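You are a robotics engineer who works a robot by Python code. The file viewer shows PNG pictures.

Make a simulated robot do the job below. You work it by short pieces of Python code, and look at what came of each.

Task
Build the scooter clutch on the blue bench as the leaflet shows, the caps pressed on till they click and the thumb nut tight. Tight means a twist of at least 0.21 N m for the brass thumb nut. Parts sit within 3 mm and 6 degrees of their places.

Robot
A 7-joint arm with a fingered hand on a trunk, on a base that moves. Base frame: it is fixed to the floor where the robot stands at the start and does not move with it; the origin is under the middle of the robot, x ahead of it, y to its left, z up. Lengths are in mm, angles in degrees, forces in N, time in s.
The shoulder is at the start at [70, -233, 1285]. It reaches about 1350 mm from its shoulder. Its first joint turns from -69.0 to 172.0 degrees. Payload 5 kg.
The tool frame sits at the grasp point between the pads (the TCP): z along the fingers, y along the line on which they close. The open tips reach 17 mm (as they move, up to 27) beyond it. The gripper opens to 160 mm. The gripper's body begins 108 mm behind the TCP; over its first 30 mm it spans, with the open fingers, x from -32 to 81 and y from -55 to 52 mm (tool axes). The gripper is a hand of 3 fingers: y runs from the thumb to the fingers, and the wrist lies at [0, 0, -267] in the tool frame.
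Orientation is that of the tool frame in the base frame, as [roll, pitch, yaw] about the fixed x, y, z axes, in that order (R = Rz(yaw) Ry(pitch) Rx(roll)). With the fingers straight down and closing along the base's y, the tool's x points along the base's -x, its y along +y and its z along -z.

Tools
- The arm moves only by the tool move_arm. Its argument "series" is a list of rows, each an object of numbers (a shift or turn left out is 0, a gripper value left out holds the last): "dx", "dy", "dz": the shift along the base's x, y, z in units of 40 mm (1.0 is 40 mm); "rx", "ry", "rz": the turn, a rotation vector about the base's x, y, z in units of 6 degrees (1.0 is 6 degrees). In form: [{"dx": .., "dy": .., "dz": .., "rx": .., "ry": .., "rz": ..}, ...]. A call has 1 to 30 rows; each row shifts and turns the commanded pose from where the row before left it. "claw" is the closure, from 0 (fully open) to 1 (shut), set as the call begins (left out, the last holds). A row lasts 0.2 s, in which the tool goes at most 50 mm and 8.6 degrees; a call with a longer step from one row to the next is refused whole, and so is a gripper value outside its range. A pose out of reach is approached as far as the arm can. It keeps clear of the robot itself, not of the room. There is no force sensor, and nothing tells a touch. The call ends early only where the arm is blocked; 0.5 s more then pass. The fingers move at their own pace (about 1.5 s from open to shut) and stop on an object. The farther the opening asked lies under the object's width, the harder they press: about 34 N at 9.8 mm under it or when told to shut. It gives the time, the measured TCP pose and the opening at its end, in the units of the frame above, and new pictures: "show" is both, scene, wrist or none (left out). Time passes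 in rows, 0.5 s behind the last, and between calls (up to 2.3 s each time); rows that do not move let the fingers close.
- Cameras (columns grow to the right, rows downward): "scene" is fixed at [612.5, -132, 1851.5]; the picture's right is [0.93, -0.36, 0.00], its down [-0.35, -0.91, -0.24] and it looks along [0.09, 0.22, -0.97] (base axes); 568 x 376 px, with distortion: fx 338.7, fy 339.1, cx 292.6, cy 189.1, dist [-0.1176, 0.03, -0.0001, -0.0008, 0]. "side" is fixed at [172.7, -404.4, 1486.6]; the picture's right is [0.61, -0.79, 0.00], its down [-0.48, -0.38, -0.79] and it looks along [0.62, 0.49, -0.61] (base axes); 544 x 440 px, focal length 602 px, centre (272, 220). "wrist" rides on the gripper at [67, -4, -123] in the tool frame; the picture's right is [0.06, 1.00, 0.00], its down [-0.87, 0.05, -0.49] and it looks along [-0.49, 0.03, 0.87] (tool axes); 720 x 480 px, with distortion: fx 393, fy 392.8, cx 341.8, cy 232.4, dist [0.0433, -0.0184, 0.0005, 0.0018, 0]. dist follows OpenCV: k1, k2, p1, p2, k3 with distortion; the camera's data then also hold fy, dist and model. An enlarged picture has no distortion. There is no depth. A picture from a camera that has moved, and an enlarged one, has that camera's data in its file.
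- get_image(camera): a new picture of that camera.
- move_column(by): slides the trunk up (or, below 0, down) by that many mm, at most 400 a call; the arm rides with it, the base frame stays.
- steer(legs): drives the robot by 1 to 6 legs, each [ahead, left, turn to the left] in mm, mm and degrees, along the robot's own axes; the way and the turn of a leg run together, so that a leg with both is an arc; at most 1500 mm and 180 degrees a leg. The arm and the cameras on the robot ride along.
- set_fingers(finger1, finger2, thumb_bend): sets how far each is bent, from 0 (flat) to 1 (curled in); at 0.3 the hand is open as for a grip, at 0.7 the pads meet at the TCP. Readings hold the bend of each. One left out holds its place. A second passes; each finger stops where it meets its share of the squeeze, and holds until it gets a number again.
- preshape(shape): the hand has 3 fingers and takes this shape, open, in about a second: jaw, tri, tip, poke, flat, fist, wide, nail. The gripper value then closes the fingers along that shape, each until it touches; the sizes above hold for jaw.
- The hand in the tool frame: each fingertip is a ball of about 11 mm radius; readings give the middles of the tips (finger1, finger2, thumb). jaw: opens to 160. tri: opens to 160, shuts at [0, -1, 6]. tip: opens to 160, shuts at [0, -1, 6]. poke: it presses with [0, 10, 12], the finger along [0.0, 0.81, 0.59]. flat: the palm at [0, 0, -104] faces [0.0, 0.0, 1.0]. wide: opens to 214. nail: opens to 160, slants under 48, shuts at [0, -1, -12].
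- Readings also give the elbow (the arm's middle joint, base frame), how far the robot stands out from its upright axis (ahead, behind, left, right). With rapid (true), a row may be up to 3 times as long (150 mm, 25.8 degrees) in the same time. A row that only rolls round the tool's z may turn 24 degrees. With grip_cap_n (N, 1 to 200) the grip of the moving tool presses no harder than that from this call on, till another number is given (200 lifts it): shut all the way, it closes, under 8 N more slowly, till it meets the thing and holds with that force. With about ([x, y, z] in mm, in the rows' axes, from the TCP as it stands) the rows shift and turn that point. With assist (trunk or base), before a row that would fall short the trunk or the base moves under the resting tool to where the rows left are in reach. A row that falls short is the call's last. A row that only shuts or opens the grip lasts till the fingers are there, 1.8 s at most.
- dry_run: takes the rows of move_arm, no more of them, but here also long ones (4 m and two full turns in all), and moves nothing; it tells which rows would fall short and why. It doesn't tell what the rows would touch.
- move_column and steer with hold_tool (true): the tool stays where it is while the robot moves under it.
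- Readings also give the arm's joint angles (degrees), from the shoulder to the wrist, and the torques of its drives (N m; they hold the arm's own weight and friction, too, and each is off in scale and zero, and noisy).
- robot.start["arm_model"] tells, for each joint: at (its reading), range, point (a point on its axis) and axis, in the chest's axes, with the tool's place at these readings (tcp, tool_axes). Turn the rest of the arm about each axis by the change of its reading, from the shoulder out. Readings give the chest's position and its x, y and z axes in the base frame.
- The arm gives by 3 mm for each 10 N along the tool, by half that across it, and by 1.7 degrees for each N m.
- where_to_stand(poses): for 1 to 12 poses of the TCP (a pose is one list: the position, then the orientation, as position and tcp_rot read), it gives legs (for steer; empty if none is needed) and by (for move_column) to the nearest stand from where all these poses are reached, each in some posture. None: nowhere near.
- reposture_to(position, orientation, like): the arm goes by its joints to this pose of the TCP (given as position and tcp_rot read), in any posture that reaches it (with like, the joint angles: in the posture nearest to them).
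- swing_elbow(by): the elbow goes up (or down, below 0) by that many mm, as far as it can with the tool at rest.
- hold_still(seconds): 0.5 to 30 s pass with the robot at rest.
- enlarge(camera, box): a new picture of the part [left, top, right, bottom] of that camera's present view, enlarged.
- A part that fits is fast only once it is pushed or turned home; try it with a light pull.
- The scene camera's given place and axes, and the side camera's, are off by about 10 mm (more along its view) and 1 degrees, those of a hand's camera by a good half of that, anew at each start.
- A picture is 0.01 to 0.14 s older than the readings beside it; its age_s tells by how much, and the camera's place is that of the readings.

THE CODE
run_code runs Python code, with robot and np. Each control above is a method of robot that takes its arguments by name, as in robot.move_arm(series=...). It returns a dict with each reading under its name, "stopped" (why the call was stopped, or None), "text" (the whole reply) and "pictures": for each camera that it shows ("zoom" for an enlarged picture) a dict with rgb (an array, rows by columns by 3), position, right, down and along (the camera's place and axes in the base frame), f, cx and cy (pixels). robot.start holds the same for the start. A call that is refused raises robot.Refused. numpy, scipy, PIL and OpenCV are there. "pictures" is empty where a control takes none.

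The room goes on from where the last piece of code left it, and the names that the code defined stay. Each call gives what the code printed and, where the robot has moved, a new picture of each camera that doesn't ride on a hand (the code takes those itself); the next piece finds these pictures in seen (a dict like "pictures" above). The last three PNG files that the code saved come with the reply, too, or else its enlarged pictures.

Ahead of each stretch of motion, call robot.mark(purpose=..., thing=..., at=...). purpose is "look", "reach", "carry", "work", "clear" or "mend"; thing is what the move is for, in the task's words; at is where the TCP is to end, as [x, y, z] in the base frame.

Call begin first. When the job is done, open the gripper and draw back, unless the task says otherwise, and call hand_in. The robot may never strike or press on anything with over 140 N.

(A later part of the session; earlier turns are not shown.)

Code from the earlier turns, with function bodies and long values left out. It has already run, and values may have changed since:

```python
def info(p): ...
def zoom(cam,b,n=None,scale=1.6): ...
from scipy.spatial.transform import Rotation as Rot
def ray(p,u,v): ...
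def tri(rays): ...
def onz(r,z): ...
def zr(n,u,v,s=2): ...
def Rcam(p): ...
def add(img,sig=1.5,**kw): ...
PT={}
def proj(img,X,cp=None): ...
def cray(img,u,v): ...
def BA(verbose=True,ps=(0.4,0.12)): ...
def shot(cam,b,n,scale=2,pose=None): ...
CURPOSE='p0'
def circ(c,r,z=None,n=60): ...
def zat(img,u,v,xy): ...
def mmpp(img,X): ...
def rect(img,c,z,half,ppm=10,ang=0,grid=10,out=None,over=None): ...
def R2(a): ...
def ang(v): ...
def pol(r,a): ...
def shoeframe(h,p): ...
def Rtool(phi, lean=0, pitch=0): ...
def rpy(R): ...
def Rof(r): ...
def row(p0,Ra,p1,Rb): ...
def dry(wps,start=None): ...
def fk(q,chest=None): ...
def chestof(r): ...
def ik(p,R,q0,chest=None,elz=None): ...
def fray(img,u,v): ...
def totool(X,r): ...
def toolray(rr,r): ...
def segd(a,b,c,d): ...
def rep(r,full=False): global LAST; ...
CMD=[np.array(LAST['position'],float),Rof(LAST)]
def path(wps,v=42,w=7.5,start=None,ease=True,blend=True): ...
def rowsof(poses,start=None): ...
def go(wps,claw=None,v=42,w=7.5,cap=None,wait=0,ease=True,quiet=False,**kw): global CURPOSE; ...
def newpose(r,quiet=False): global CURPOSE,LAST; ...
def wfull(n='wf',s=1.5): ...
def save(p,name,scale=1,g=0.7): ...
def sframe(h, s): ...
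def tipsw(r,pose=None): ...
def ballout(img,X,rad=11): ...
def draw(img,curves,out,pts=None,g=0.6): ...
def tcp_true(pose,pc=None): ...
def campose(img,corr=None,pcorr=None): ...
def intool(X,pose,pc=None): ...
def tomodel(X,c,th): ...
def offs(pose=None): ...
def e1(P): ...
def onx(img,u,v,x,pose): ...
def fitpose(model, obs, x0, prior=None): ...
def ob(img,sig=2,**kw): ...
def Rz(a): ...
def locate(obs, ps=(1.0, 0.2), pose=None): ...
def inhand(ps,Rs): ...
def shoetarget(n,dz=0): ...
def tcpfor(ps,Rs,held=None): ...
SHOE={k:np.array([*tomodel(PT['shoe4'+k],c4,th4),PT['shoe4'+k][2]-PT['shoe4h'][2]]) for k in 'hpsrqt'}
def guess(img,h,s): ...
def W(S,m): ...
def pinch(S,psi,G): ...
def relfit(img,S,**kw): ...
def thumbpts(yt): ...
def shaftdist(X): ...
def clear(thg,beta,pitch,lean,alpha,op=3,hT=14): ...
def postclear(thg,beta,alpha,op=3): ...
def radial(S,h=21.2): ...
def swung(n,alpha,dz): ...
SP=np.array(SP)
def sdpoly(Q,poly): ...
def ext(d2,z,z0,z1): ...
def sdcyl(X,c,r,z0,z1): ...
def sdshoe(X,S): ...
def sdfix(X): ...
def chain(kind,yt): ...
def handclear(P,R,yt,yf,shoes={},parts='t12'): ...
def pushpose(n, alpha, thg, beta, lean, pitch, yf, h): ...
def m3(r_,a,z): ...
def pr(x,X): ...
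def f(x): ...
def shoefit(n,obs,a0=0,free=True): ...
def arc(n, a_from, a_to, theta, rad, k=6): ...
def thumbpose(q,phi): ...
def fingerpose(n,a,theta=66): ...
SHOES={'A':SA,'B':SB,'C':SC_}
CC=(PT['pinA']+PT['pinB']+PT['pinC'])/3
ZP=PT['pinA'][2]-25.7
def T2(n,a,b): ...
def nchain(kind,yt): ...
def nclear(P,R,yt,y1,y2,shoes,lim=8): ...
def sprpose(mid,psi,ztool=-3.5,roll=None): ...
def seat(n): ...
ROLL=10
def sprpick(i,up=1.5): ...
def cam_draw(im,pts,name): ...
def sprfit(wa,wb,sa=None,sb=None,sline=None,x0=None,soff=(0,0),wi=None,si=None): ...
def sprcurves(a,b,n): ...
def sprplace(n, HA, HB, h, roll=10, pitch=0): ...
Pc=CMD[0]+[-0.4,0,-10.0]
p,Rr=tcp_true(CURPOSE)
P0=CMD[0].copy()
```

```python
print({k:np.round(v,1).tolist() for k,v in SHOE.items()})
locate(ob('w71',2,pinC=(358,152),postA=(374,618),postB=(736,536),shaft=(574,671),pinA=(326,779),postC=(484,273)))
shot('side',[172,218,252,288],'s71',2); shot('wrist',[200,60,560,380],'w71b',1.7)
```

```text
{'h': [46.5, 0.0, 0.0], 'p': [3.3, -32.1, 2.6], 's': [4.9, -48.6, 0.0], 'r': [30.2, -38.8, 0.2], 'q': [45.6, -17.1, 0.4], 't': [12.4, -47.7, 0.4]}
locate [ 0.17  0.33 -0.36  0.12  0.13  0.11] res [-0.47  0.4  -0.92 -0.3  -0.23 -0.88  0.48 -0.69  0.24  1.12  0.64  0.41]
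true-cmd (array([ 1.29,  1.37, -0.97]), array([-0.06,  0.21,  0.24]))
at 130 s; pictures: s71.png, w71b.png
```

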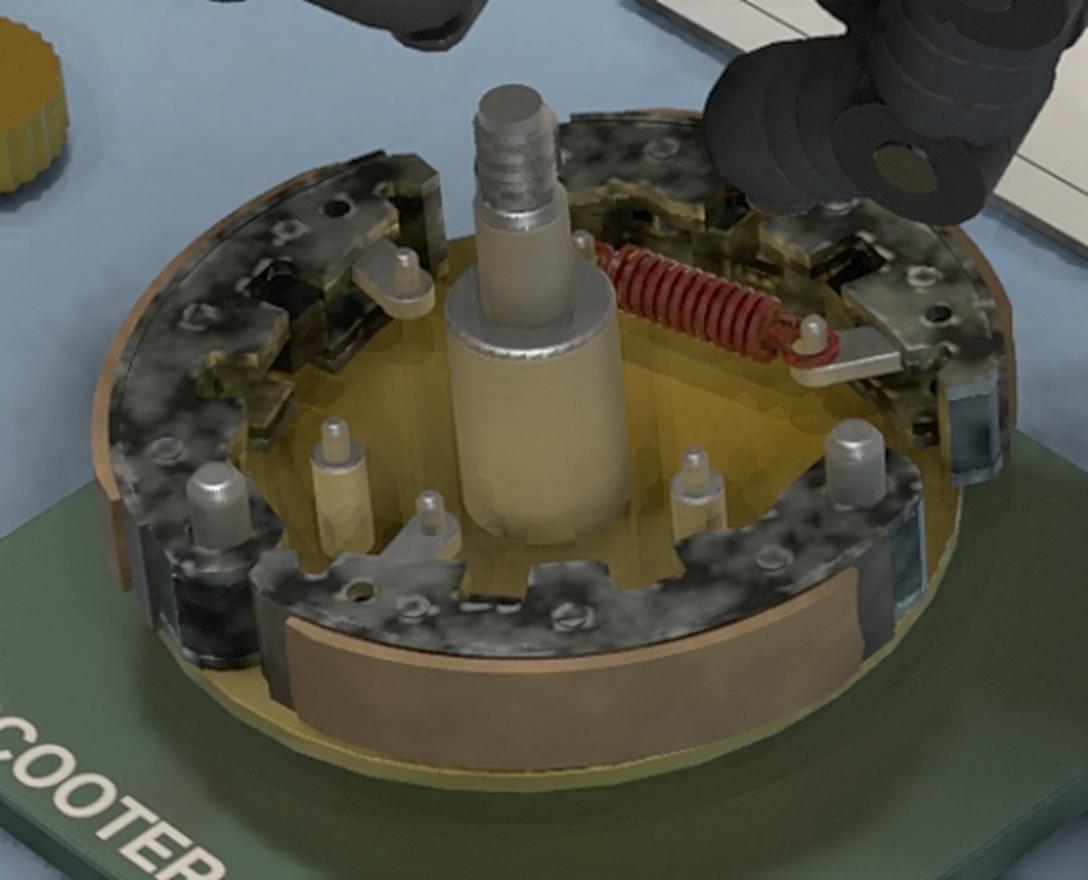

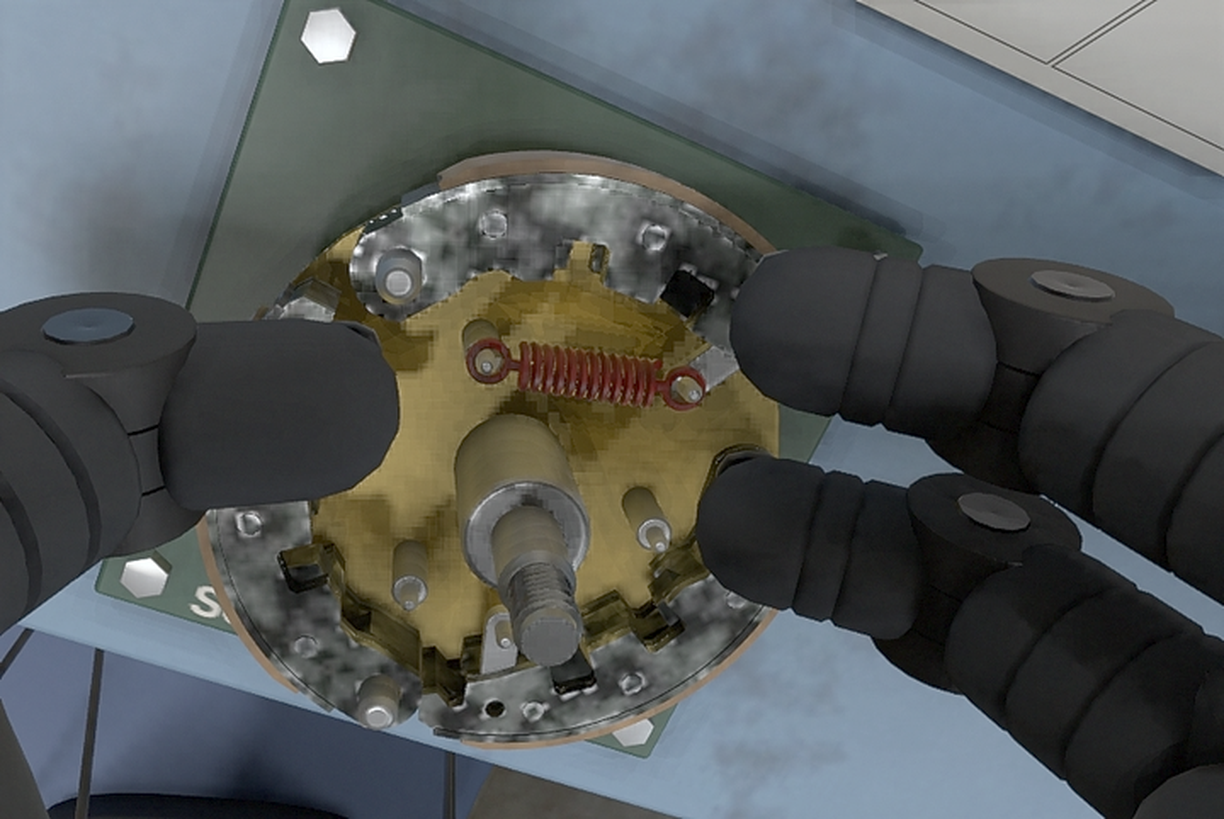

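```python
oC=ob('s71',2.5,p=(814,322),s=(938,313),t=(923,274),q=(663,148))+ob('w71',2,p=(785,315),r=(728,87),q=(496,67))
oB=ob('s71',2.5,p=(429,497),s=(361,591),t=(414,606),r=(572,615),q=(771,557))+ob('w71',2,p=(511,674),s=(496,769),t=(553,772),r=(694,733))
oA=ob('s71',2.5,p=(405,255),s=(338,208),t=(289,228),r=(198,315),q=(166,450))+ob('w71',2,r=(139,501),q=(222,679))
NS={}
for n,o in (('A',oA),('B',oB),('C',oC)):
    NS[n],al=shoefit(n,o,0)
print('old'); 
for n in 'ABC': print(n,(ang(SHOES[n][1][:,0])-ang(PT['pin'+n]-CC)+180)%360-180, SHOES[n][0], NS[n][0])
print(SP)
```

```text
fit rms 0.32 max 0.7 dx [-1.06 -1.86 -0.27 -0.14 -0.32 -2.41] sd [0.34 0.2  0.41 0.55 0.52 0.39]
shoe A alpha -2.4 hole-pin [-0.45 -0.  ] z -0.55 tilt [0.04 0.34] tab-post 33.98 lining r max 56.9
fit rms 0.36 max 0.86 dx [ 5.34  0.7  -0.17  0.2  -0.36 -6.98] sd [0.19 0.34 0.39 0.52 0.51 0.47]
shoe B alpha -7.0 hole-pin [-0.24 -0.23] z -0.28 tilt [0.39 0.14] tab-post 33.87 lining r max 55.1
fit rms 0.3 max 0.56 dx [ 2.93 -3.   -0.26 -0.09  0.29  4.87] sd [0.11 0.23 0.4  0.51 0.59 0.3 ]
shoe C alpha 4.9 hole-pin [ 0.12 -0.24] z -0.48 tilt [0.15 0.27] tab-post 36.11 lining r max 62.6
old
A -2.046105776728723 [686.69 131.4  851.89] [686.41 131.58 851.75]
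B -1.2078984066988312 [688.65 134.21 851.77] [692.49 134.48 851.85]
C -0.8357953995876528 [686.38 134.27 851.97] [689.99 130.39 851.76]
[[ 54.7    0.  ]
 [ 54.08   3.14]
 [ 52.3    5.8 ]
 [ 49.64   7.58]
 [ 46.5    8.2 ]
 [ 43.36   7.58]
 [ 40.7    5.8 ]
 [ 38.92   3.14]
 [ 38.3    0.  ]
 [ 38.9   -6.  ]
 [ 40.   -11.  ]
 [ 36.4  -16.  ]
 [ 33.3  -20.5 ]
 [ 27.5  -27.5 ]
 [ 20.3  -33.3 ]
 [ 13.   -36.8 ]
 [ -1.4  -43.6 ]
 [ -6.4  -46.2 ]
 [ -9.8  -47.8 ]
 [ -9.3  -53.2 ]
 [ -5.8  -56.  ]
 [  0.   -57.4 ]
 [  6.11 -58.18]
 [ 14.18 -56.86]
 [ 21.95 -54.33]
 [ 29.3  -50.75]
 [ 36.02 -46.1 ]
 [ 41.94 -40.5 ]
 [ 46.92 -34.09]
 [ 50.86 -27.04]
 [ 53.56 -19.5 ]
 [ 54.95 -12.69]
 [ 54.69  -4.78]]
at 130 s; pictures: none, as the robot has not moved
```

```python
SHOES.update(NS)
HA0,HB0=np.array([-3.0,-16.5,-3.]),np.array([-12.4,17.1,-2.7])
keep=dict(SHOES)
for n,als in (('B',(-7,-1.5,0)),('A',(-2.4,))):
  for al in als:
    SHOES[n]=swung(n,al,-0.3)
    for h in (20.5,19.5):
        P,R=sprplace(n,HA0,HB0,h,10)
        print(n,al,h,nclear(P,R,-27,6.1,26.7,SHOES,2), 'open',nclear(P,R,-30,30,30,SHOES,2))
SHOES.update(keep)
# thumb drag on B
S=SHOES['B']; q=np.array([24.5,-41.5]); X=W(S,q); print('press point',X,np.linalg.norm(X-CC[:2]),ang(X-CC[:2]))
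S2=swung('B',-0.5,0); X2=W(S2,q); print('to',X2,X2-X)
Rd=Rtool(285)
Rd=CMD[1]
Ct,Rt=nchain('t',-31.2); low=np.argmin((Ct@Rd.T)[:,2]-Rt); print('lowest',Ct[low],Rt[low])
tipl=Ct[low]+Rd.T@np.array([0,0,-Rt[low]])
Pd=np.array([*X,ZP+18])-Rd@tipl; print(Pd,nclear(Pd+[0,0,0.2],Rd,-31.2,31.4,30.7,SHOES,8))
```

```text
B -7 20.5 {'t': {'pin': -2.3, 'shoeB': 1.7}, '1': {}, '2': {'pin': -2.0, 'shoeB': 1.7}} open {'t': {'pin': -2.8, 'shoeB': 1.2}, '1': {}, '2': {'pin': -2.9, 'shoeB': 1.8}}
B -7 19.5 {'t': {'post': 2.0, 'pin': -2.8, 'shoeB': 0.7}, '1': {}, '2': {'pin': -2.9, 'shoeB': 1.7}} open {'t': {'pin': -3.2, 'shoeB': 0.2}, '1': {}, '2': {'pin': -3.8, 'shoeA': 1.7, 'shoeB': 1.1}}
B -1.5 20.5 {'t': {'post': 2.0, 'pin': -0.3}, '1': {}, '2': {'pin': 1.7, 'shoeB': 1.4}} open {'t': {'pin': -0.8, 'shoeB': 1.3}, '1': {}, '2': {'pin': 1.3, 'shoeB': 1.8}}
B -1.5 19.5 {'t': {'post': 1.7, 'pin': -0.8, 'shoeB': 1.2}, '1': {}, '2': {'pin': 1.1, 'shoeB': 1.4}} open {'t': {'pin': -1.1, 'shoeB': 0.4}, '1': {}, '2': {'pin': 0.7, 'shoeB': 1.1}}
B 0 20.5 {'t': {'post': 1.9, 'pin': 0.2}, '1': {}, '2': {'shoeB': 1.2}} open {'t': {'pin': -0.2, 'shoeB': 1.4}, '1': {}, '2': {'shoeB': 1.8}}
B 0 19.5 {'t': {'post': 1.6, 'pin': -0.2, 'shoeB': 1.3}, '1': {}, '2': {'shoeB': 1.2}} open {'t': {'pin': -0.6, 'shoeB': 0.5}, '1': {}, '2': {'shoeB': 1.1}}
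A -2.4 20.5 {'t': {'pin': -0.8}, '1': {}, '2': {'pin': 0.9, 'shoeA': 1.5}} open {'t': {'pin': -1.3, 'shoeA': 1.2}, '1': {}, '2': {'pin': 0.3, 'shoeA': 1.8}}
A -2.4 19.5 {'t': {'post': 1.8, 'pin': -1.3, 'shoeA': 1.1}, '1': {}, '2': {'pin': 0.2, 'shoeA': 1.5}} open {'t': {'pin': -1.7, 'shoeA': 0.3}, '1': {}, '2': {'pin': -0.3, 'shoeA': 1.1}}
press point [653.78 105.77] 43.44742872016219 -140.28614518788038
to [652.32 100.98] [-1.46 -4.79]
lowest [ -6.  -24.9  -0.8] 0.5
[665.6   83.12 854.52] {'t': {'post': 6.3, 'pin': 0.5, 'shoeA': 5.0, 'shoeB': 0.4}, '1': {}, '2': {}}
at 130 s; pictures: none, as the robot has not moved
```

```python
def Rpr(phi,pitch,roll):
    R=Rtool(phi); return Rot.from_rotvec(R[:,1]*np.radians(roll)).as_matrix()@Rot.from_rotvec(R[:,0]*np.radians(pitch)).as_matrix()@R
R_=Rpr(295,15,0); print(R_@np.array([0,1,0]), R_@np.array([1,0,0]), Rpr(285,0,10)@np.array([1,0,0]), CMD[1]@np.array([1,0,0]))
yt=-31.2; tb=np.array([0,yt,-13.])
def mincl(P,R,shoes):
    c=nclear(P,R,yt,31.4,30.7,shoes,99); return min(min(v.values()) for v in c.values()),c
best=[]
for phi in (285,295,305):
  for pit in (10,18,25):
    R_=Rpr(phi,pit*np.sign(-(Rpr(phi,10,0)@[0,1,0])[2]),0)
    for an in (-130,-138,-146):
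      for r_ in (25.5,27,28.5):
        c=np.array([*(CC[:2]+pol(r_,an)),ZP+26.5]); m,cc=mincl(c-R_@tb,R_,SHOES); best.append((round(m,1),phi,pit,an,r_))
best.sort(reverse=True); print(best[:10])
```

```text
[ 0.41 -0.88 -0.26] [ 0.91  0.42 -0.  ] [0.95 0.25 0.17] [0.96 0.25 0.16]
[(0.9, 305, 18, -130, 25.5), (0.5, 305, 10, -130, 25.5), (0.3, 295, 25, -130, 25.5), (0.1, 295, 18, -130, 25.5), (0.1, 295, 18, -138, 25.5), (-0.1, 305, 18, -130, 27), (-0.1, 305, 10, -130, 27), (-0.1, 295, 25, -130, 27), (-0.1, 295, 18, -130, 27), (-0.1, 295, 10, -130, 25.5)]
at 130 s; pictures: none, as the robot has not moved
```

```python
best=[]
for phi in (300,310,320):
  for pit in (15,22):
    R_=Rpr(phi,pit*np.sign(-(Rpr(phi,10,0)@[0,1,0])[2]),0)
    for an in (-124,-130,-136):
      for r_ in (24.5,25.5,26.5):
       for hh in (26.5,27.3):
        c=np.array([*(CC[:2]+pol(r_,an)),ZP+hh]); m,cc=mincl(c-R_@tb,R_,SHOES); best.append((round(m,1),phi,pit,an,r_,hh))
best.sort(reverse=True); print(best[:12])
m,phi,pit,an,r_,hh=best[0]
sg=np.sign(-(Rpr(phi,10,0)@[0,1,0])[2]); print(sg)
R_=Rpr(phi,pit*sg,0); c=np.array([*(CC[:2]+pol(r_,an)),ZP+hh]); print(nclear(c-R_@tb,R_,yt,31.4,30.7,SHOES,8))
def alpha_at(P,R):
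    Ct,Rt=nchain('t',yt); X=P+Ct@R.T
    for al in np.arange(-7,8,0.2):
        if (sdshoe(X,swung('B',al,-0.3))-Rt).min()>-0.1: return al
for s in range(0,12): 
    Pp=c-R_@tb+np.array([*pol(s,-122),0]); print(s,round(alpha_at(Pp,R_),1),nclear(Pp,R_,yt,31.4,30.7,{k:v for k,v in SHOES.items() if k!='B'},4))
```

```text
[(1.4, 300, 22, -130, 25.5, 27.3), (1.2, 310, 15, -124, 25.5, 27.3), (1.2, 310, 15, -124, 25.5, 26.5), (1.1, 310, 15, -124, 26.5, 27.3), (1.1, 300, 15, -130, 25.5, 27.3), (0.9, 300, 22, -130, 25.5, 26.5), (0.9, 300, 15, -130, 25.5, 26.5), (0.9, 300, 15, -136, 25.5, 27.3), (0.8, 310, 15, -130, 26.5, 27.3), (0.8, 300, 22, -124, 26.5, 27.3), (0.8, 300, 22, -130, 26.5, 27.3), (0.8, 300, 15, -130, 26.5, 27.3)]
1.0
{'t': {'shaft': 1.4, 'post': 6.3, 'shoeB': 1.5}, '1': {'plate': 2.3, 'shoeB': 4.1}, '2': {}}
0 -7.0 {'t': {'shaft': 1.4}, '1': {'plate': 2.3}, '2': {}}
1 -7.0 {'t': {'shaft': 2.3}, '1': {'plate': 2.7}, '2': {}}
2 -7.0 {'t': {'shaft': 3.0}, '1': {'plate': 3.2}, '2': {}}
3 -5.4 {'t': {'shaft': 3.7}, '1': {'plate': 3.6}, '2': {}}
4 -4.0 {'t': {}, '1': {}, '2': {}}
5 -2.4 {'t': {}, '1': {}, '2': {}}
6 -0.8 {'t': {}, '1': {}, '2': {}}
7 0.6 {'t': {}, '1': {}, '2': {}}
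8 2.2 {'t': {}, '1': {}, '2': {}}
9 3.8 {'t': {}, '1': {}, '2': {}}
10 5.2 {'t': {}, '1': {}, '2': {}}
11 6.8 {'t': {}, '1': {}, '2': {}}
at 130 s; pictures: none, as the robot has not moved
```

```python
Rm=Rpr(300,20,0); c=np.array([*(CC[:2]+pol(25.8,-130)),ZP+27.0]); Pm=c-Rm@tb; print(Pm)
Rh=Rot.from_rotvec(0.4*Rot.from_matrix(Rm@CMD[1].T).as_rotvec()).as_matrix()@CMD[1]
wps=[(np.array([716,130,906.]),Rh),(Pm+[-1,-1,54],Rm),(Pm+[-1,-1,14],Rm),(Pm,Rm)]
for p_,R_ in path(wps,22,6):
    cc=nclear(p_,R_,yt,31.4,30.7,SHOES,6)
    if any(cc.values()): print(p_,cc)
print(dry(wps))
```

```text
[683.05  92.23 838.13]
[682.05  91.23 855.17] {'t': {}, '1': {'shoeB': 4.9}, '2': {}}
[682.7   91.87 843.14] {'t': {'shaft': 3.1, 'shoeB': 1.4}, '1': {'plate': 3.0, 'shoeB': 4.8}, '2': {}}
[683.05  92.23 838.13] {'t': {'shaft': 1.6, 'shoeB': 1.0}, '1': {'plate': 2.7, 'shoeB': 4.9}, '2': {}}
every row is in reach
fingertips at the last pose, as now bent (base frame): [[712.0, 71.0, 838.0], [686.0, 56.0, 838.0], [670.0, 115.0, 861.0]]
{'stopped': None, 'text': 'every row is in reach\nfingertips at the last pose, as now bent (base frame): [[712.0, 71.0, 838.0], [686.0, 56.0, 838.0], [670.0, 115.0, 861.0]]', 'every row is in reach': '', 'fingertips at the last pose, as now bent (base frame)': [[712.0, 71.0, 838.0], [686.0, 56.0, 838.0], [670.0, 115.0, 861.0]], 'pictures': {}}
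at 130 s; pictures: scene, side
```

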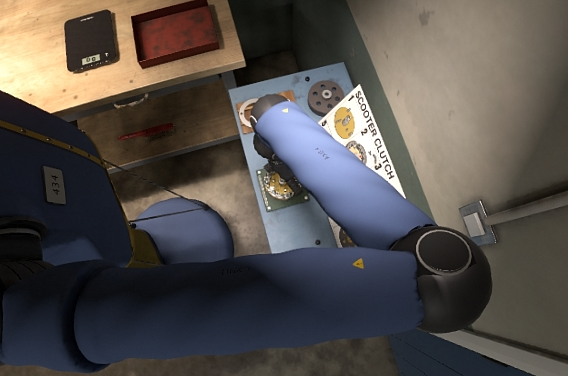

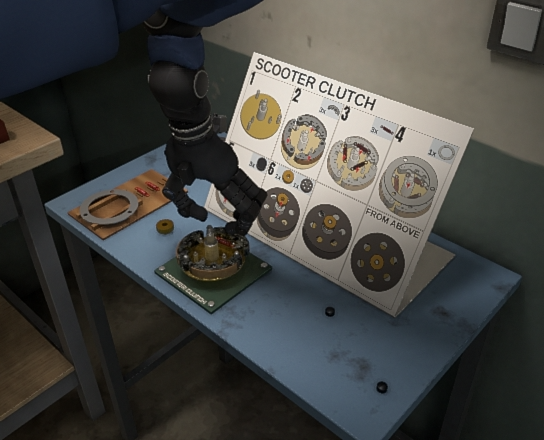

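```python
wps=[(np.array([716,130,906.]),Rh),(Pm+[-1,-1,54],Rm),(Pm+[-0.5,-0.5,7],Rm)]
robot.mark(purpose='mend',thing='shoe',at=[float(v) for v in Pm])
go(wps,v=26,w=6)
shot('wrist',[130,100,490,400],'w72',1.7); shot('side',[172,218,252,288],'s72',2)
```

```text
t 132.4 pos [680.2, 92.3, 845.4] rot [-159.9, 0.0, 29.9] gap 40.6 stopped None
 q [94.7, 46.9, -125.5, 121.9, -45.8, 0.1, -133.5] tau [41.57, -2.25, 14.97, -1.01, 1.02, 0.63, 0.03]
 tips [[15.6, 31.4, -12.5], [-15.0, 30.7, -11.8], [0.9, -31.2, -13.5]] bend [0.64, 0.64, 0.5] elbow [674.9, -377.1, 1402.4]
  p72 read-cmd [-2.35  0.57  0.27] [ 0.09  0.05 -0.1 ]
at 132 s; pictures: scene, side, w72.png, s72.png
```

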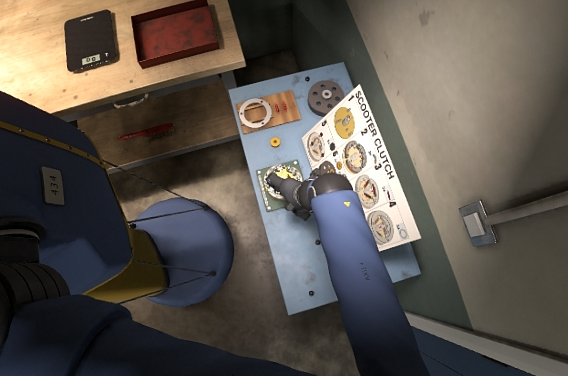

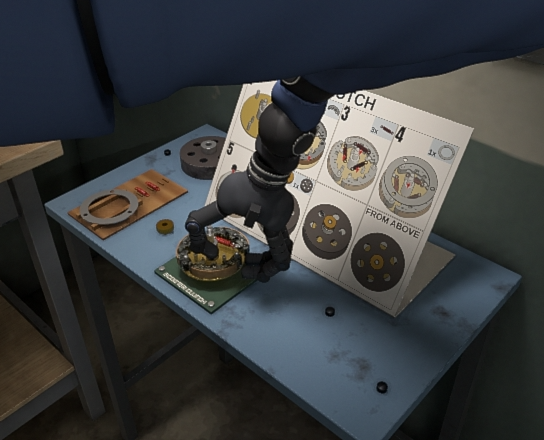

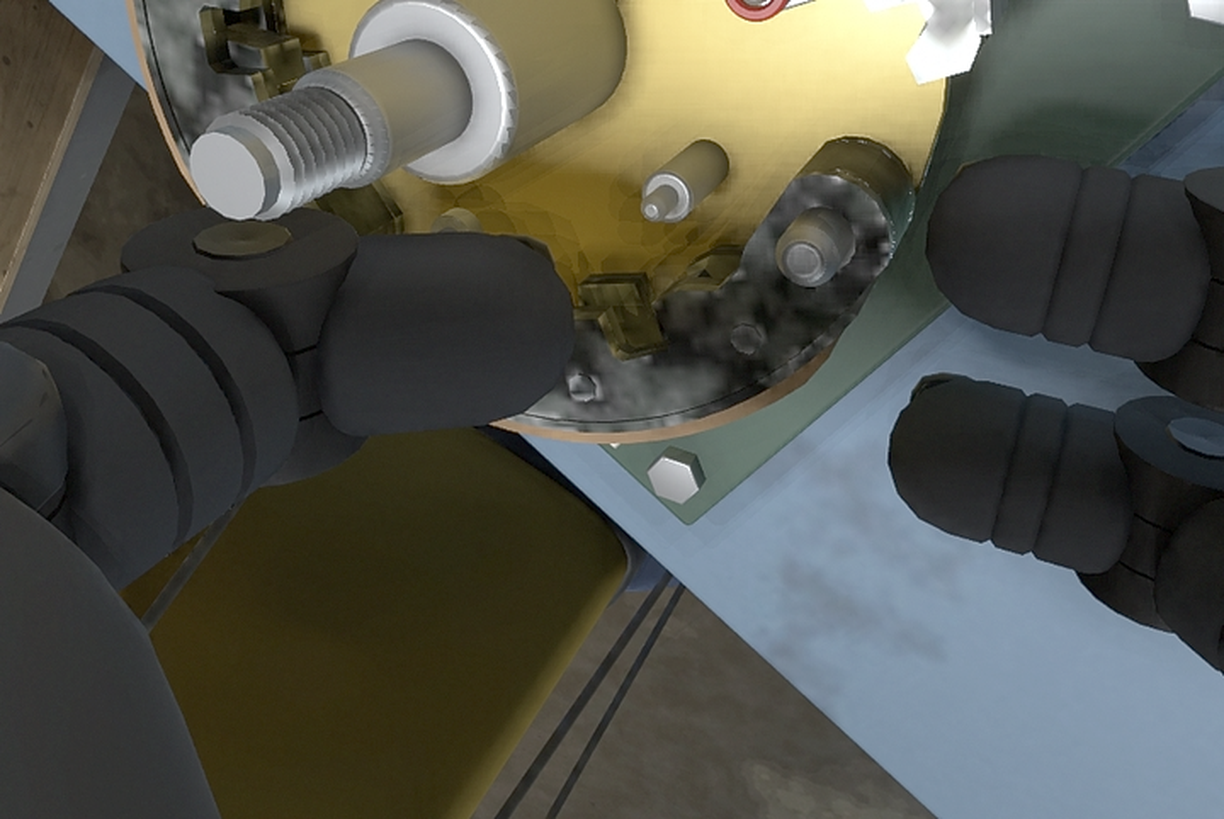

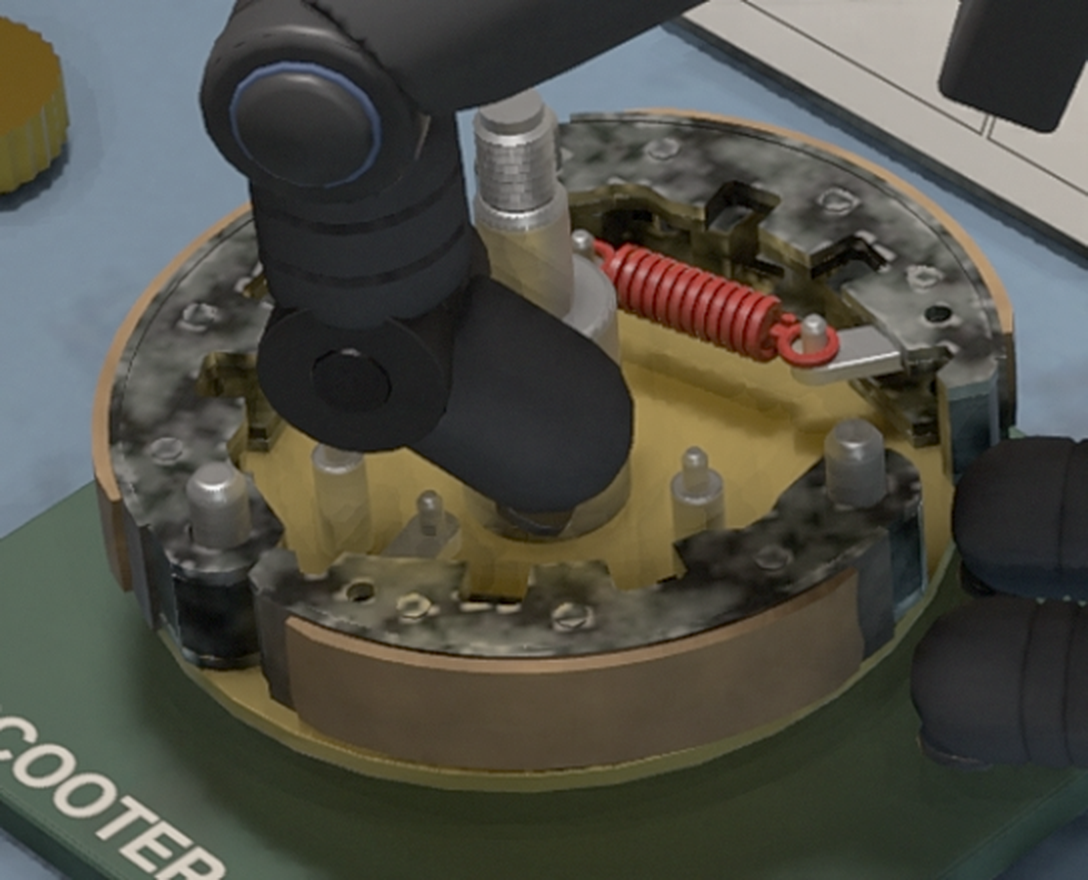

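```python
locate(ob('w72',2,pinB=(803,260),postB=(652,211),shaft=(226,176),boltSW=(674,478)))
o,orot=offs(); p,Rr=tcp_true(CURPOSE); print('ball',p+Rr@tb, c)
dv=np.array([*pol(1,-122),0])
P1=Pm+dv*0.5-o; P2=Pm+dv*5.2-o
robot.mark(purpose='mend',thing='shoe',at=[float(v) for v in P2])
go([(P1,Rm),(P2,Rm)],v=2.5,ease=False)
shot('wrist',[130,100,490,400],'w73',1.7); shot('side',[172,218,252,288],'s73',2)
```

```text
locate [-0.1  -0.23 -0.98 -0.03  0.14 -0.12] res [ 0.15  0.95 -0.75 -1.05  0.67 -0.26 -0.37  0.49]
true-cmd (array([-2.46,  0.34, -0.71]), array([ 0.06,  0.19, -0.22]))
ball [667.82 113.63 867.37] [670.62 113.77 861.02]
t 133.7 pos [681.4, 88.3, 837.5] rot [-159.9, 0.0, 29.9] gap 40.6 stopped None
 q [94.2, 47.2, -125.7, 121.5, -45.5, -0.2, -134.2] tau [40.06, -2.07, 14.83, -1.28, 0.82, 0.75, 0.02]
 tips [[15.6, 31.4, -12.5], [-15.0, 30.7, -11.8], [0.9, -31.2, -13.5]] bend [0.64, 0.64, 0.5] elbow [672.2, -376.4, 1394.1]
  p73 read-cmd [-1.36  0.82 -1.35] [ 0.09  0.05 -0.1 ]
at 134 s; pictures: scene, side, w73.png, s73.png
```

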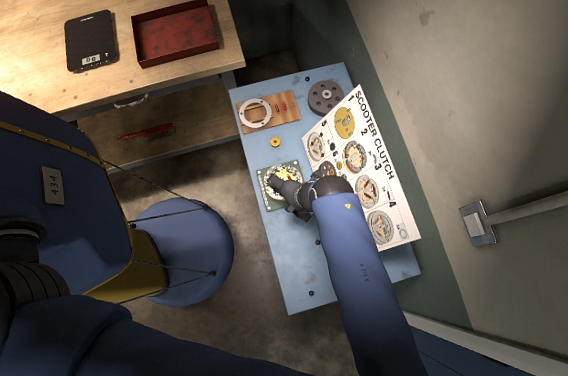

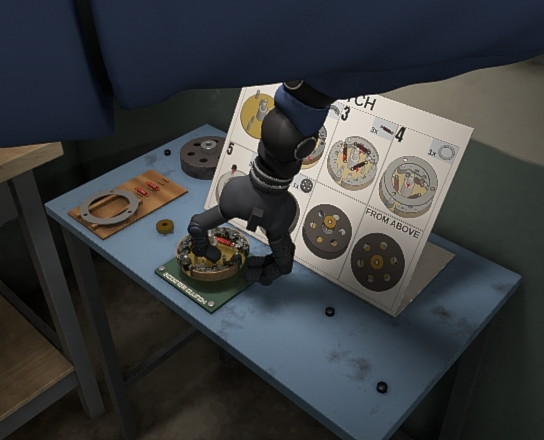

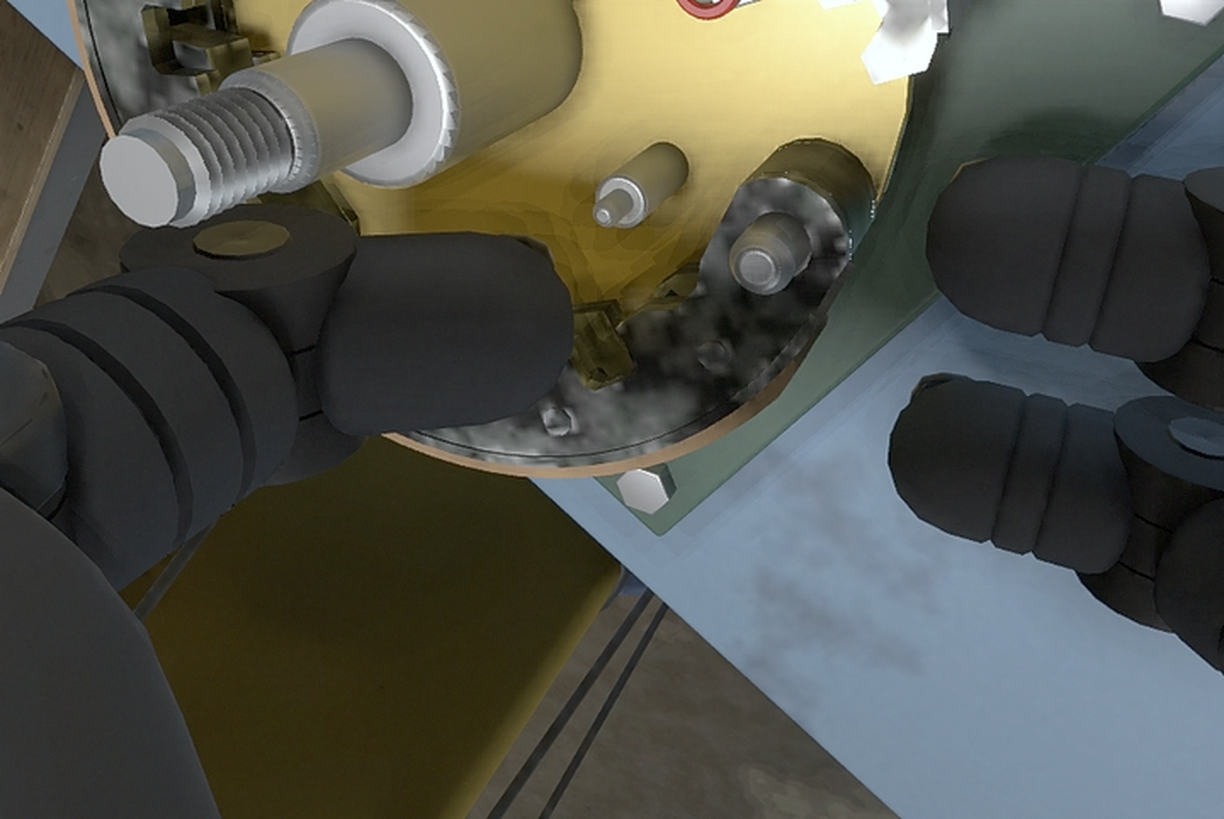

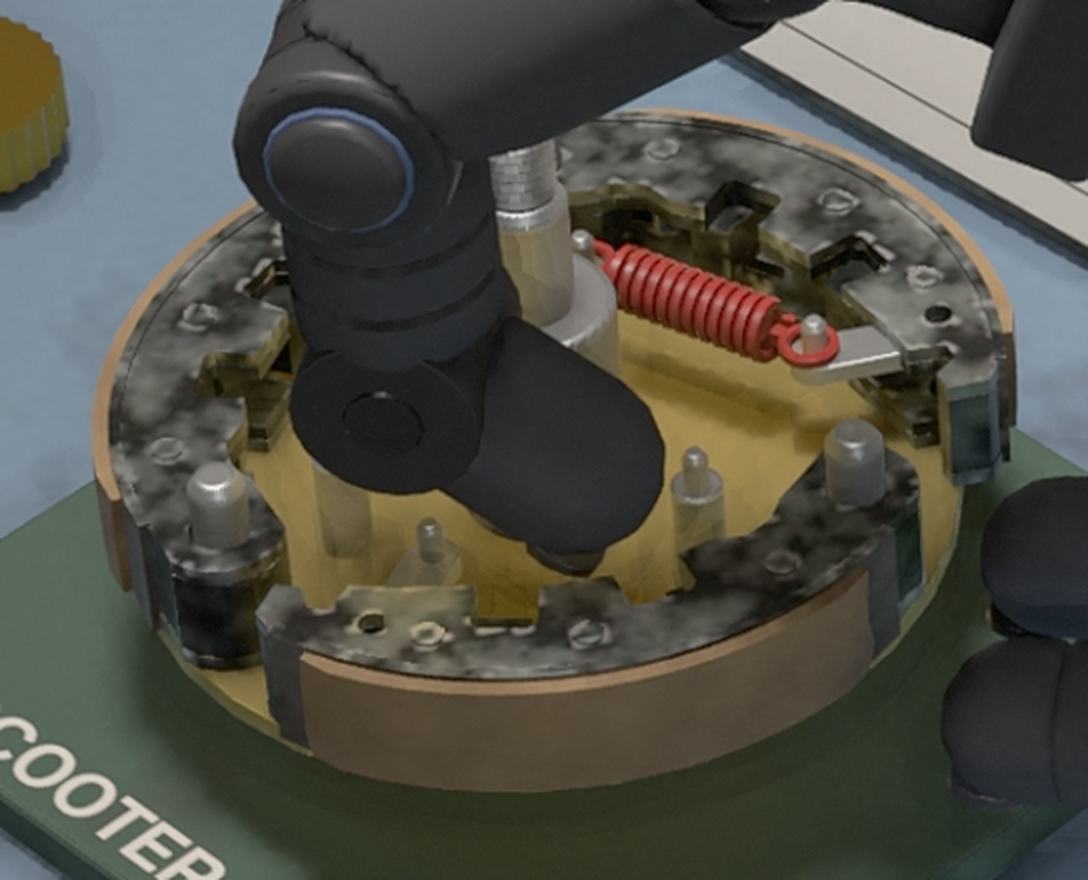

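```python
locate(ob('w73',2,pinB=(757,267),postB=(605,215),shaft=(140,181),boltSW=(643,491)))
oB=ob('s73',2.5,p=(429,524),s=(371,623),t=(428,634),r=(589,634),q=(781,561))+ob('w73',2,r=(558,421),q=(713,356))
SHOES['B'],al=shoefit('B',oB,0)
for h in (20.5,19.5):
    P,R=sprplace('B',HA0,HB0,h,10); print(h,nclear(P,R,-27,6.1,26.7,SHOES,2), 'open',nclear(P,R,-30,30,30,SHOES,2))
```

```text
locate [-0.59  0.63 -0.28 -0.   -0.01 -0.09] res [ 0.3   0.95 -1.05 -0.35  0.32 -0.27  0.01 -0.39]
true-cmd (array([-1.95,  1.46, -1.62]), array([ 0.08,  0.03, -0.19]))
fit rms 0.3 max 0.68 dx [ 0.6   0.22 -0.1   0.3  -0.35 -1.27] sd [0.39 0.22 0.41 0.53 0.57 0.53]
shoe B alpha -1.3 hole-pin [-0.4 -0. ] z -0.27 tilt [0.41 0.21] tab-post 35.07 lining r max 57.9
20.5 {'t': {'post': 1.8, 'pin': -0.1, 'shoeB': 2.0}, '1': {}, '2': {'shoeB': 1.2}} open {'t': {'pin': -0.5, 'shoeB': 1.1}, '1': {}, '2': {'pin': 1.8, 'shoeB': 1.6}}
19.5 {'t': {'post': 1.5, 'pin': -0.5, 'shoeB': 1.1}, '1': {'shoeB': 1.8}, '2': {'pin': 1.6, 'shoeB': 1.2}} open {'t': {'pin': -0.9, 'shoeB': 0.3}, '1': {}, '2': {'pin': 1.2, 'shoeB': 1.0}}
at 134 s; pictures: none, as the robot has not moved
```

```python
SKEW=16
def sprpose(mid,psi,ztool=-3.5,roll=None):
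    u=np.array([*pol(1,psi),0]); R=Rot.from_rotvec(u*np.radians(ROLL if roll is None else roll)).as_matrix()@Rtool(psi+SKEW)
    return mid-R@np.array([-9.3,-0.6,ztool]),R
P,R=sprpick(2,1.2); print(P,rpy(R),[R.T@(PT[k]-P) for k in ('spr2a','spr2b')])
P0=CMD[0].copy()
wps=[(P0+[0.5,0.8,12],Rm),(P0+[0,0,52],Rm),(np.array([700,150,925.]),Rpr(290,8,4)),(np.array([770,330,890.]),R),(P+[-2,-4,34],R),(P+[0,0,9],R)]
for p_,R_ in path(wps,40,7):
    cc=nclear(p_,R_,-34,33,33,SHOES,7)
    if any(cc.values()): print(p_,cc)
```

```text
[799.12 388.91 808.56] [177.22  -9.61  11.14] [array([ -3.77, -17.12,  -4.63]), array([-13.36,  16.34,  -4.63])]
at 134 s; pictures: none, as the robot has not moved
```

```python
robot.mark(purpose='reach',thing='spring',at=[float(v) for v in P])
go(wps[:2],v=22)  if False else None
ps=path(wps,40,7)
k=next(i for i,(p_,R_) in enumerate(ps) if p_[2]>P0[2]+45)
print(len(ps),k,[np.round(p_-P0,1).tolist() for p_,R_ in ps[:k+1]])
def gorows(poses,claw=None,cap=None,quiet=False):
    a=dict(series=rowsof(poses))
    if claw is not None: a['claw']=float(claw)
    if cap is not None: a['grip_cap_n']=cap
    r=robot.move_arm(**a); CMD[0],CMD[1]=poses[-1][0].copy(),poses[-1][1].copy()
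    if r['stopped'] or 'short' in r['text']: print('!!',r['text'])
    newpose(r,quiet); return r
gorows(ps,claw=1-45/160)
shot('wrist',[200,130,530,350],'w74',1.7); shot('side',[172,218,252,288],'s74',2)
```

```text
14 1 [[0.4, 0.7, 18.0], [0.4, 1.3, 52.7]]
t 137.0 pos [797.7, 389.2, 817.4] rot [177.4, -9.6, 11.3] gap 43.3 stopped None
 q [93.2, 3.0, -121.3, 96.7, -61.3, -10.2, -90.3] tau [53.69, -0.07, 16.45, -5.41, -0.19, -0.09, -0.02]
 tips [[14.6, 33.2, -12.6], [-15.1, 32.9, -12.0], [-0.1, -34.3, -13.3]] bend [0.63, 0.63, 0.5] elbow [777.1, 33.3, 1399.6]
  p74 read-cmd [-1.42  0.29 -0.16] [0.17 0.04 0.19]
at 137 s; pictures: scene, side, w74.png, s74.png
```

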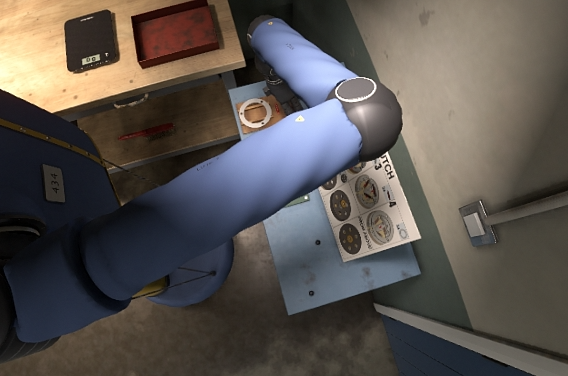

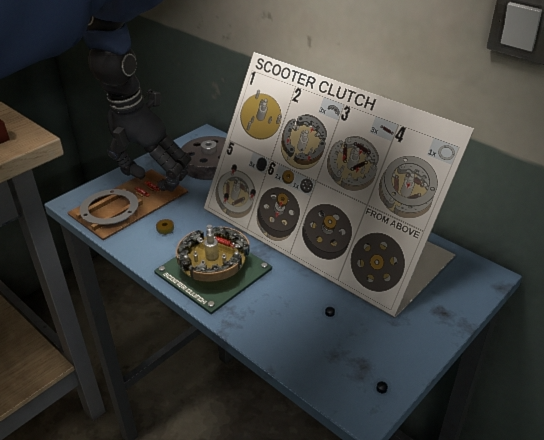

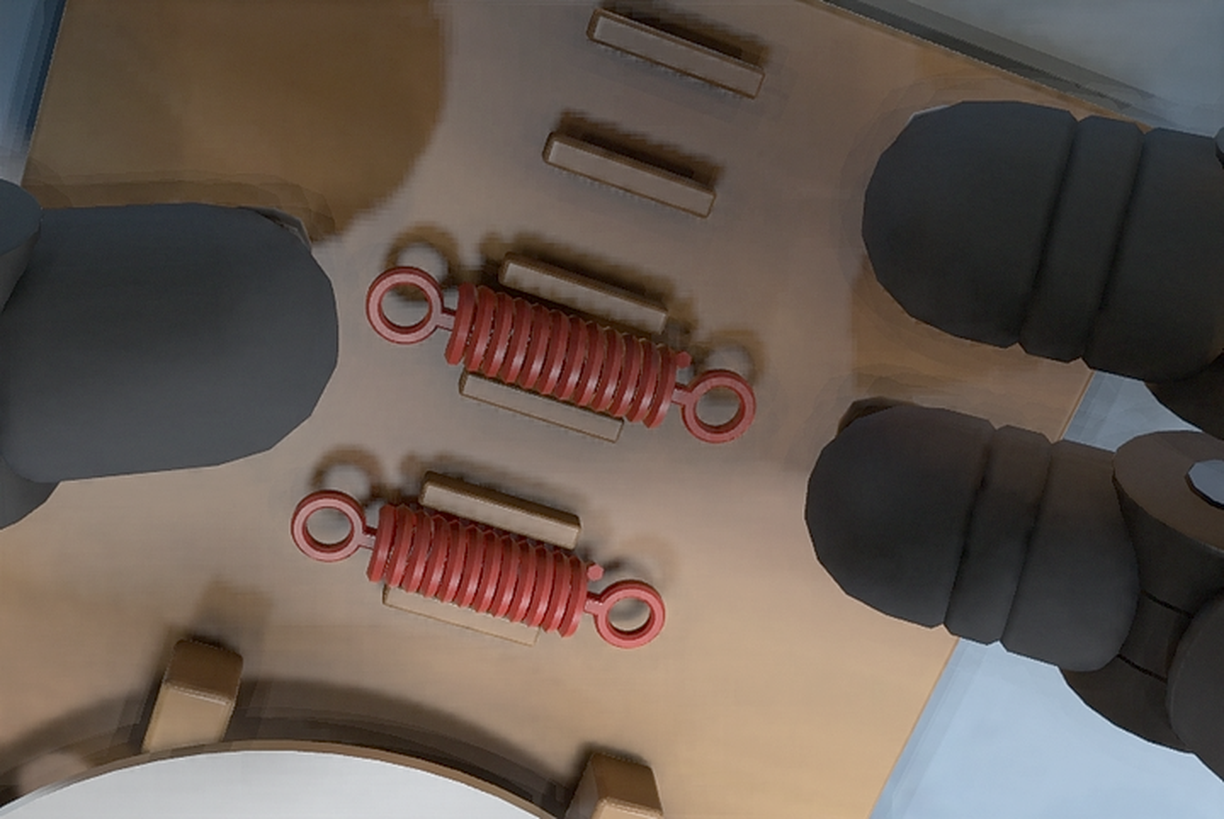

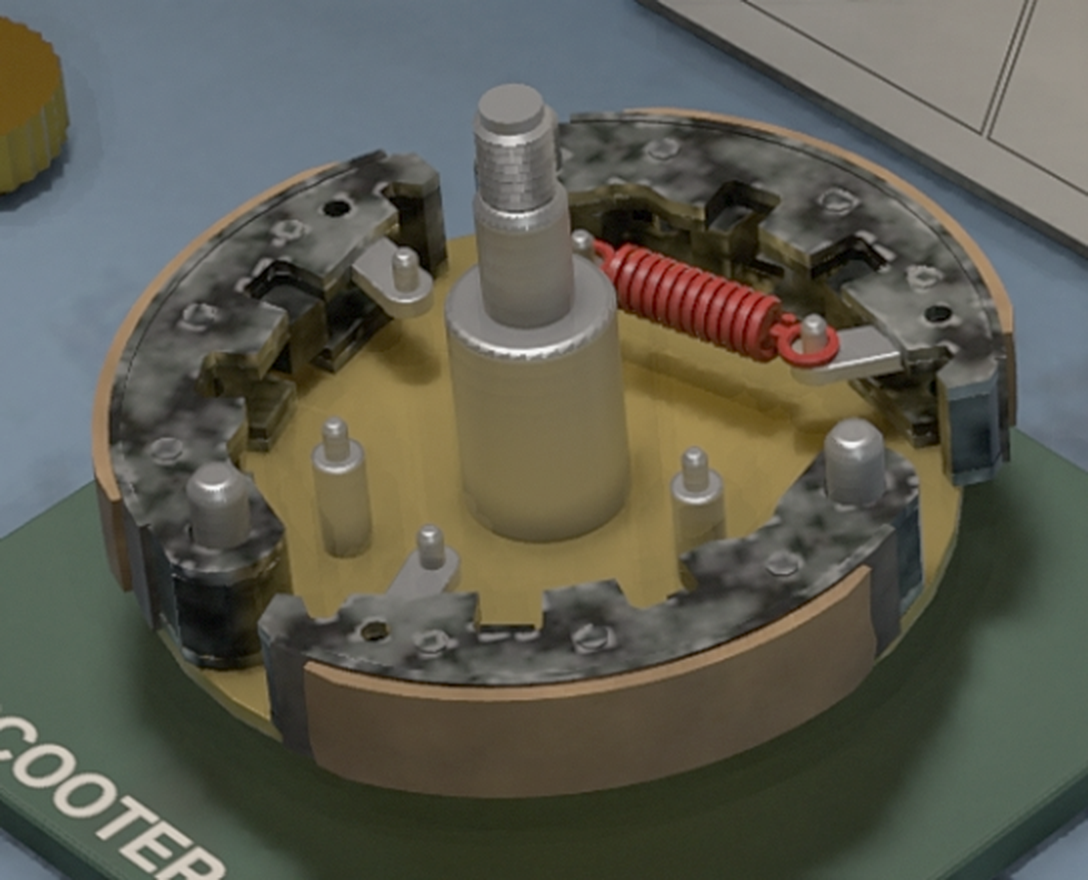

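```python
oB=ob('s74',2.5,p=(430,532),s=(375,630),t=(433,641),r=(593,638),q=(784,564))
ps_,Rs_=fitpose(SHOE,oB,SHOES['B'],prior=[3,3,0.1,0.2,0.2,5]); SHOES['B']=(ps_,Rs_); print('B alpha',(ang(Rs_[:,0])-ang(PT['pinB']-CC)+180)%360-180,seat('B'))
locate(ob('w74',2,spr2a=(405,305),spr2b=(718,406),spr1a=(328,526),spr1b=(629,614)))
o,orot=offs()
go([(P-o,R)],v=6)
shot('wrist',[200,130,530,350],'w75',1.7); shot('side',[120,150,200,215],'s75',2)
```

```text
fit rms 0.3 max 0.66 dx [-1.01 -0.47 -0.   -0.    0.01  1.03] sd [0.36 0.39 0.1  0.2  0.2  0.58]
B alpha -0.24392789284800642 (array([671.68, 114.9 , 854.18]), np.float64(151.96750394822763), np.float64(35.30264889188312))
locate [ 1.88  0.01 -0.36 -0.01 -0.01  0.01] res [-0.21 -0.22  0.03  0.12  0.04 -0.09  0.24 -0.1 ]
true-cmd (array([ 0.46,  0.3 , -0.52]), array([0.17, 0.03, 0.2 ]))
t 138.0 pos [797.7, 388.8, 809.2] rot [177.4, -9.5, 11.3] gap 43.3 stopped None
 q [92.6, 2.9, -121.6, 96.2, -61.0, -10.5, -90.6] tau [53.83, -0.14, 15.75, -5.45, -0.13, 0.01, 0.08]
 tips [[14.6, 33.2, -12.6], [-15.1, 32.9, -12.0], [-0.1, -34.3, -13.3]] bend [0.63, 0.63, 0.5] elbow [775.9, 34.5, 1392.9]
  p75 read-cmd [-0.96  0.19  0.13] [0.16 0.14 0.19]
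at 138 s; pictures: scene, side, w75.png, s75.png
```

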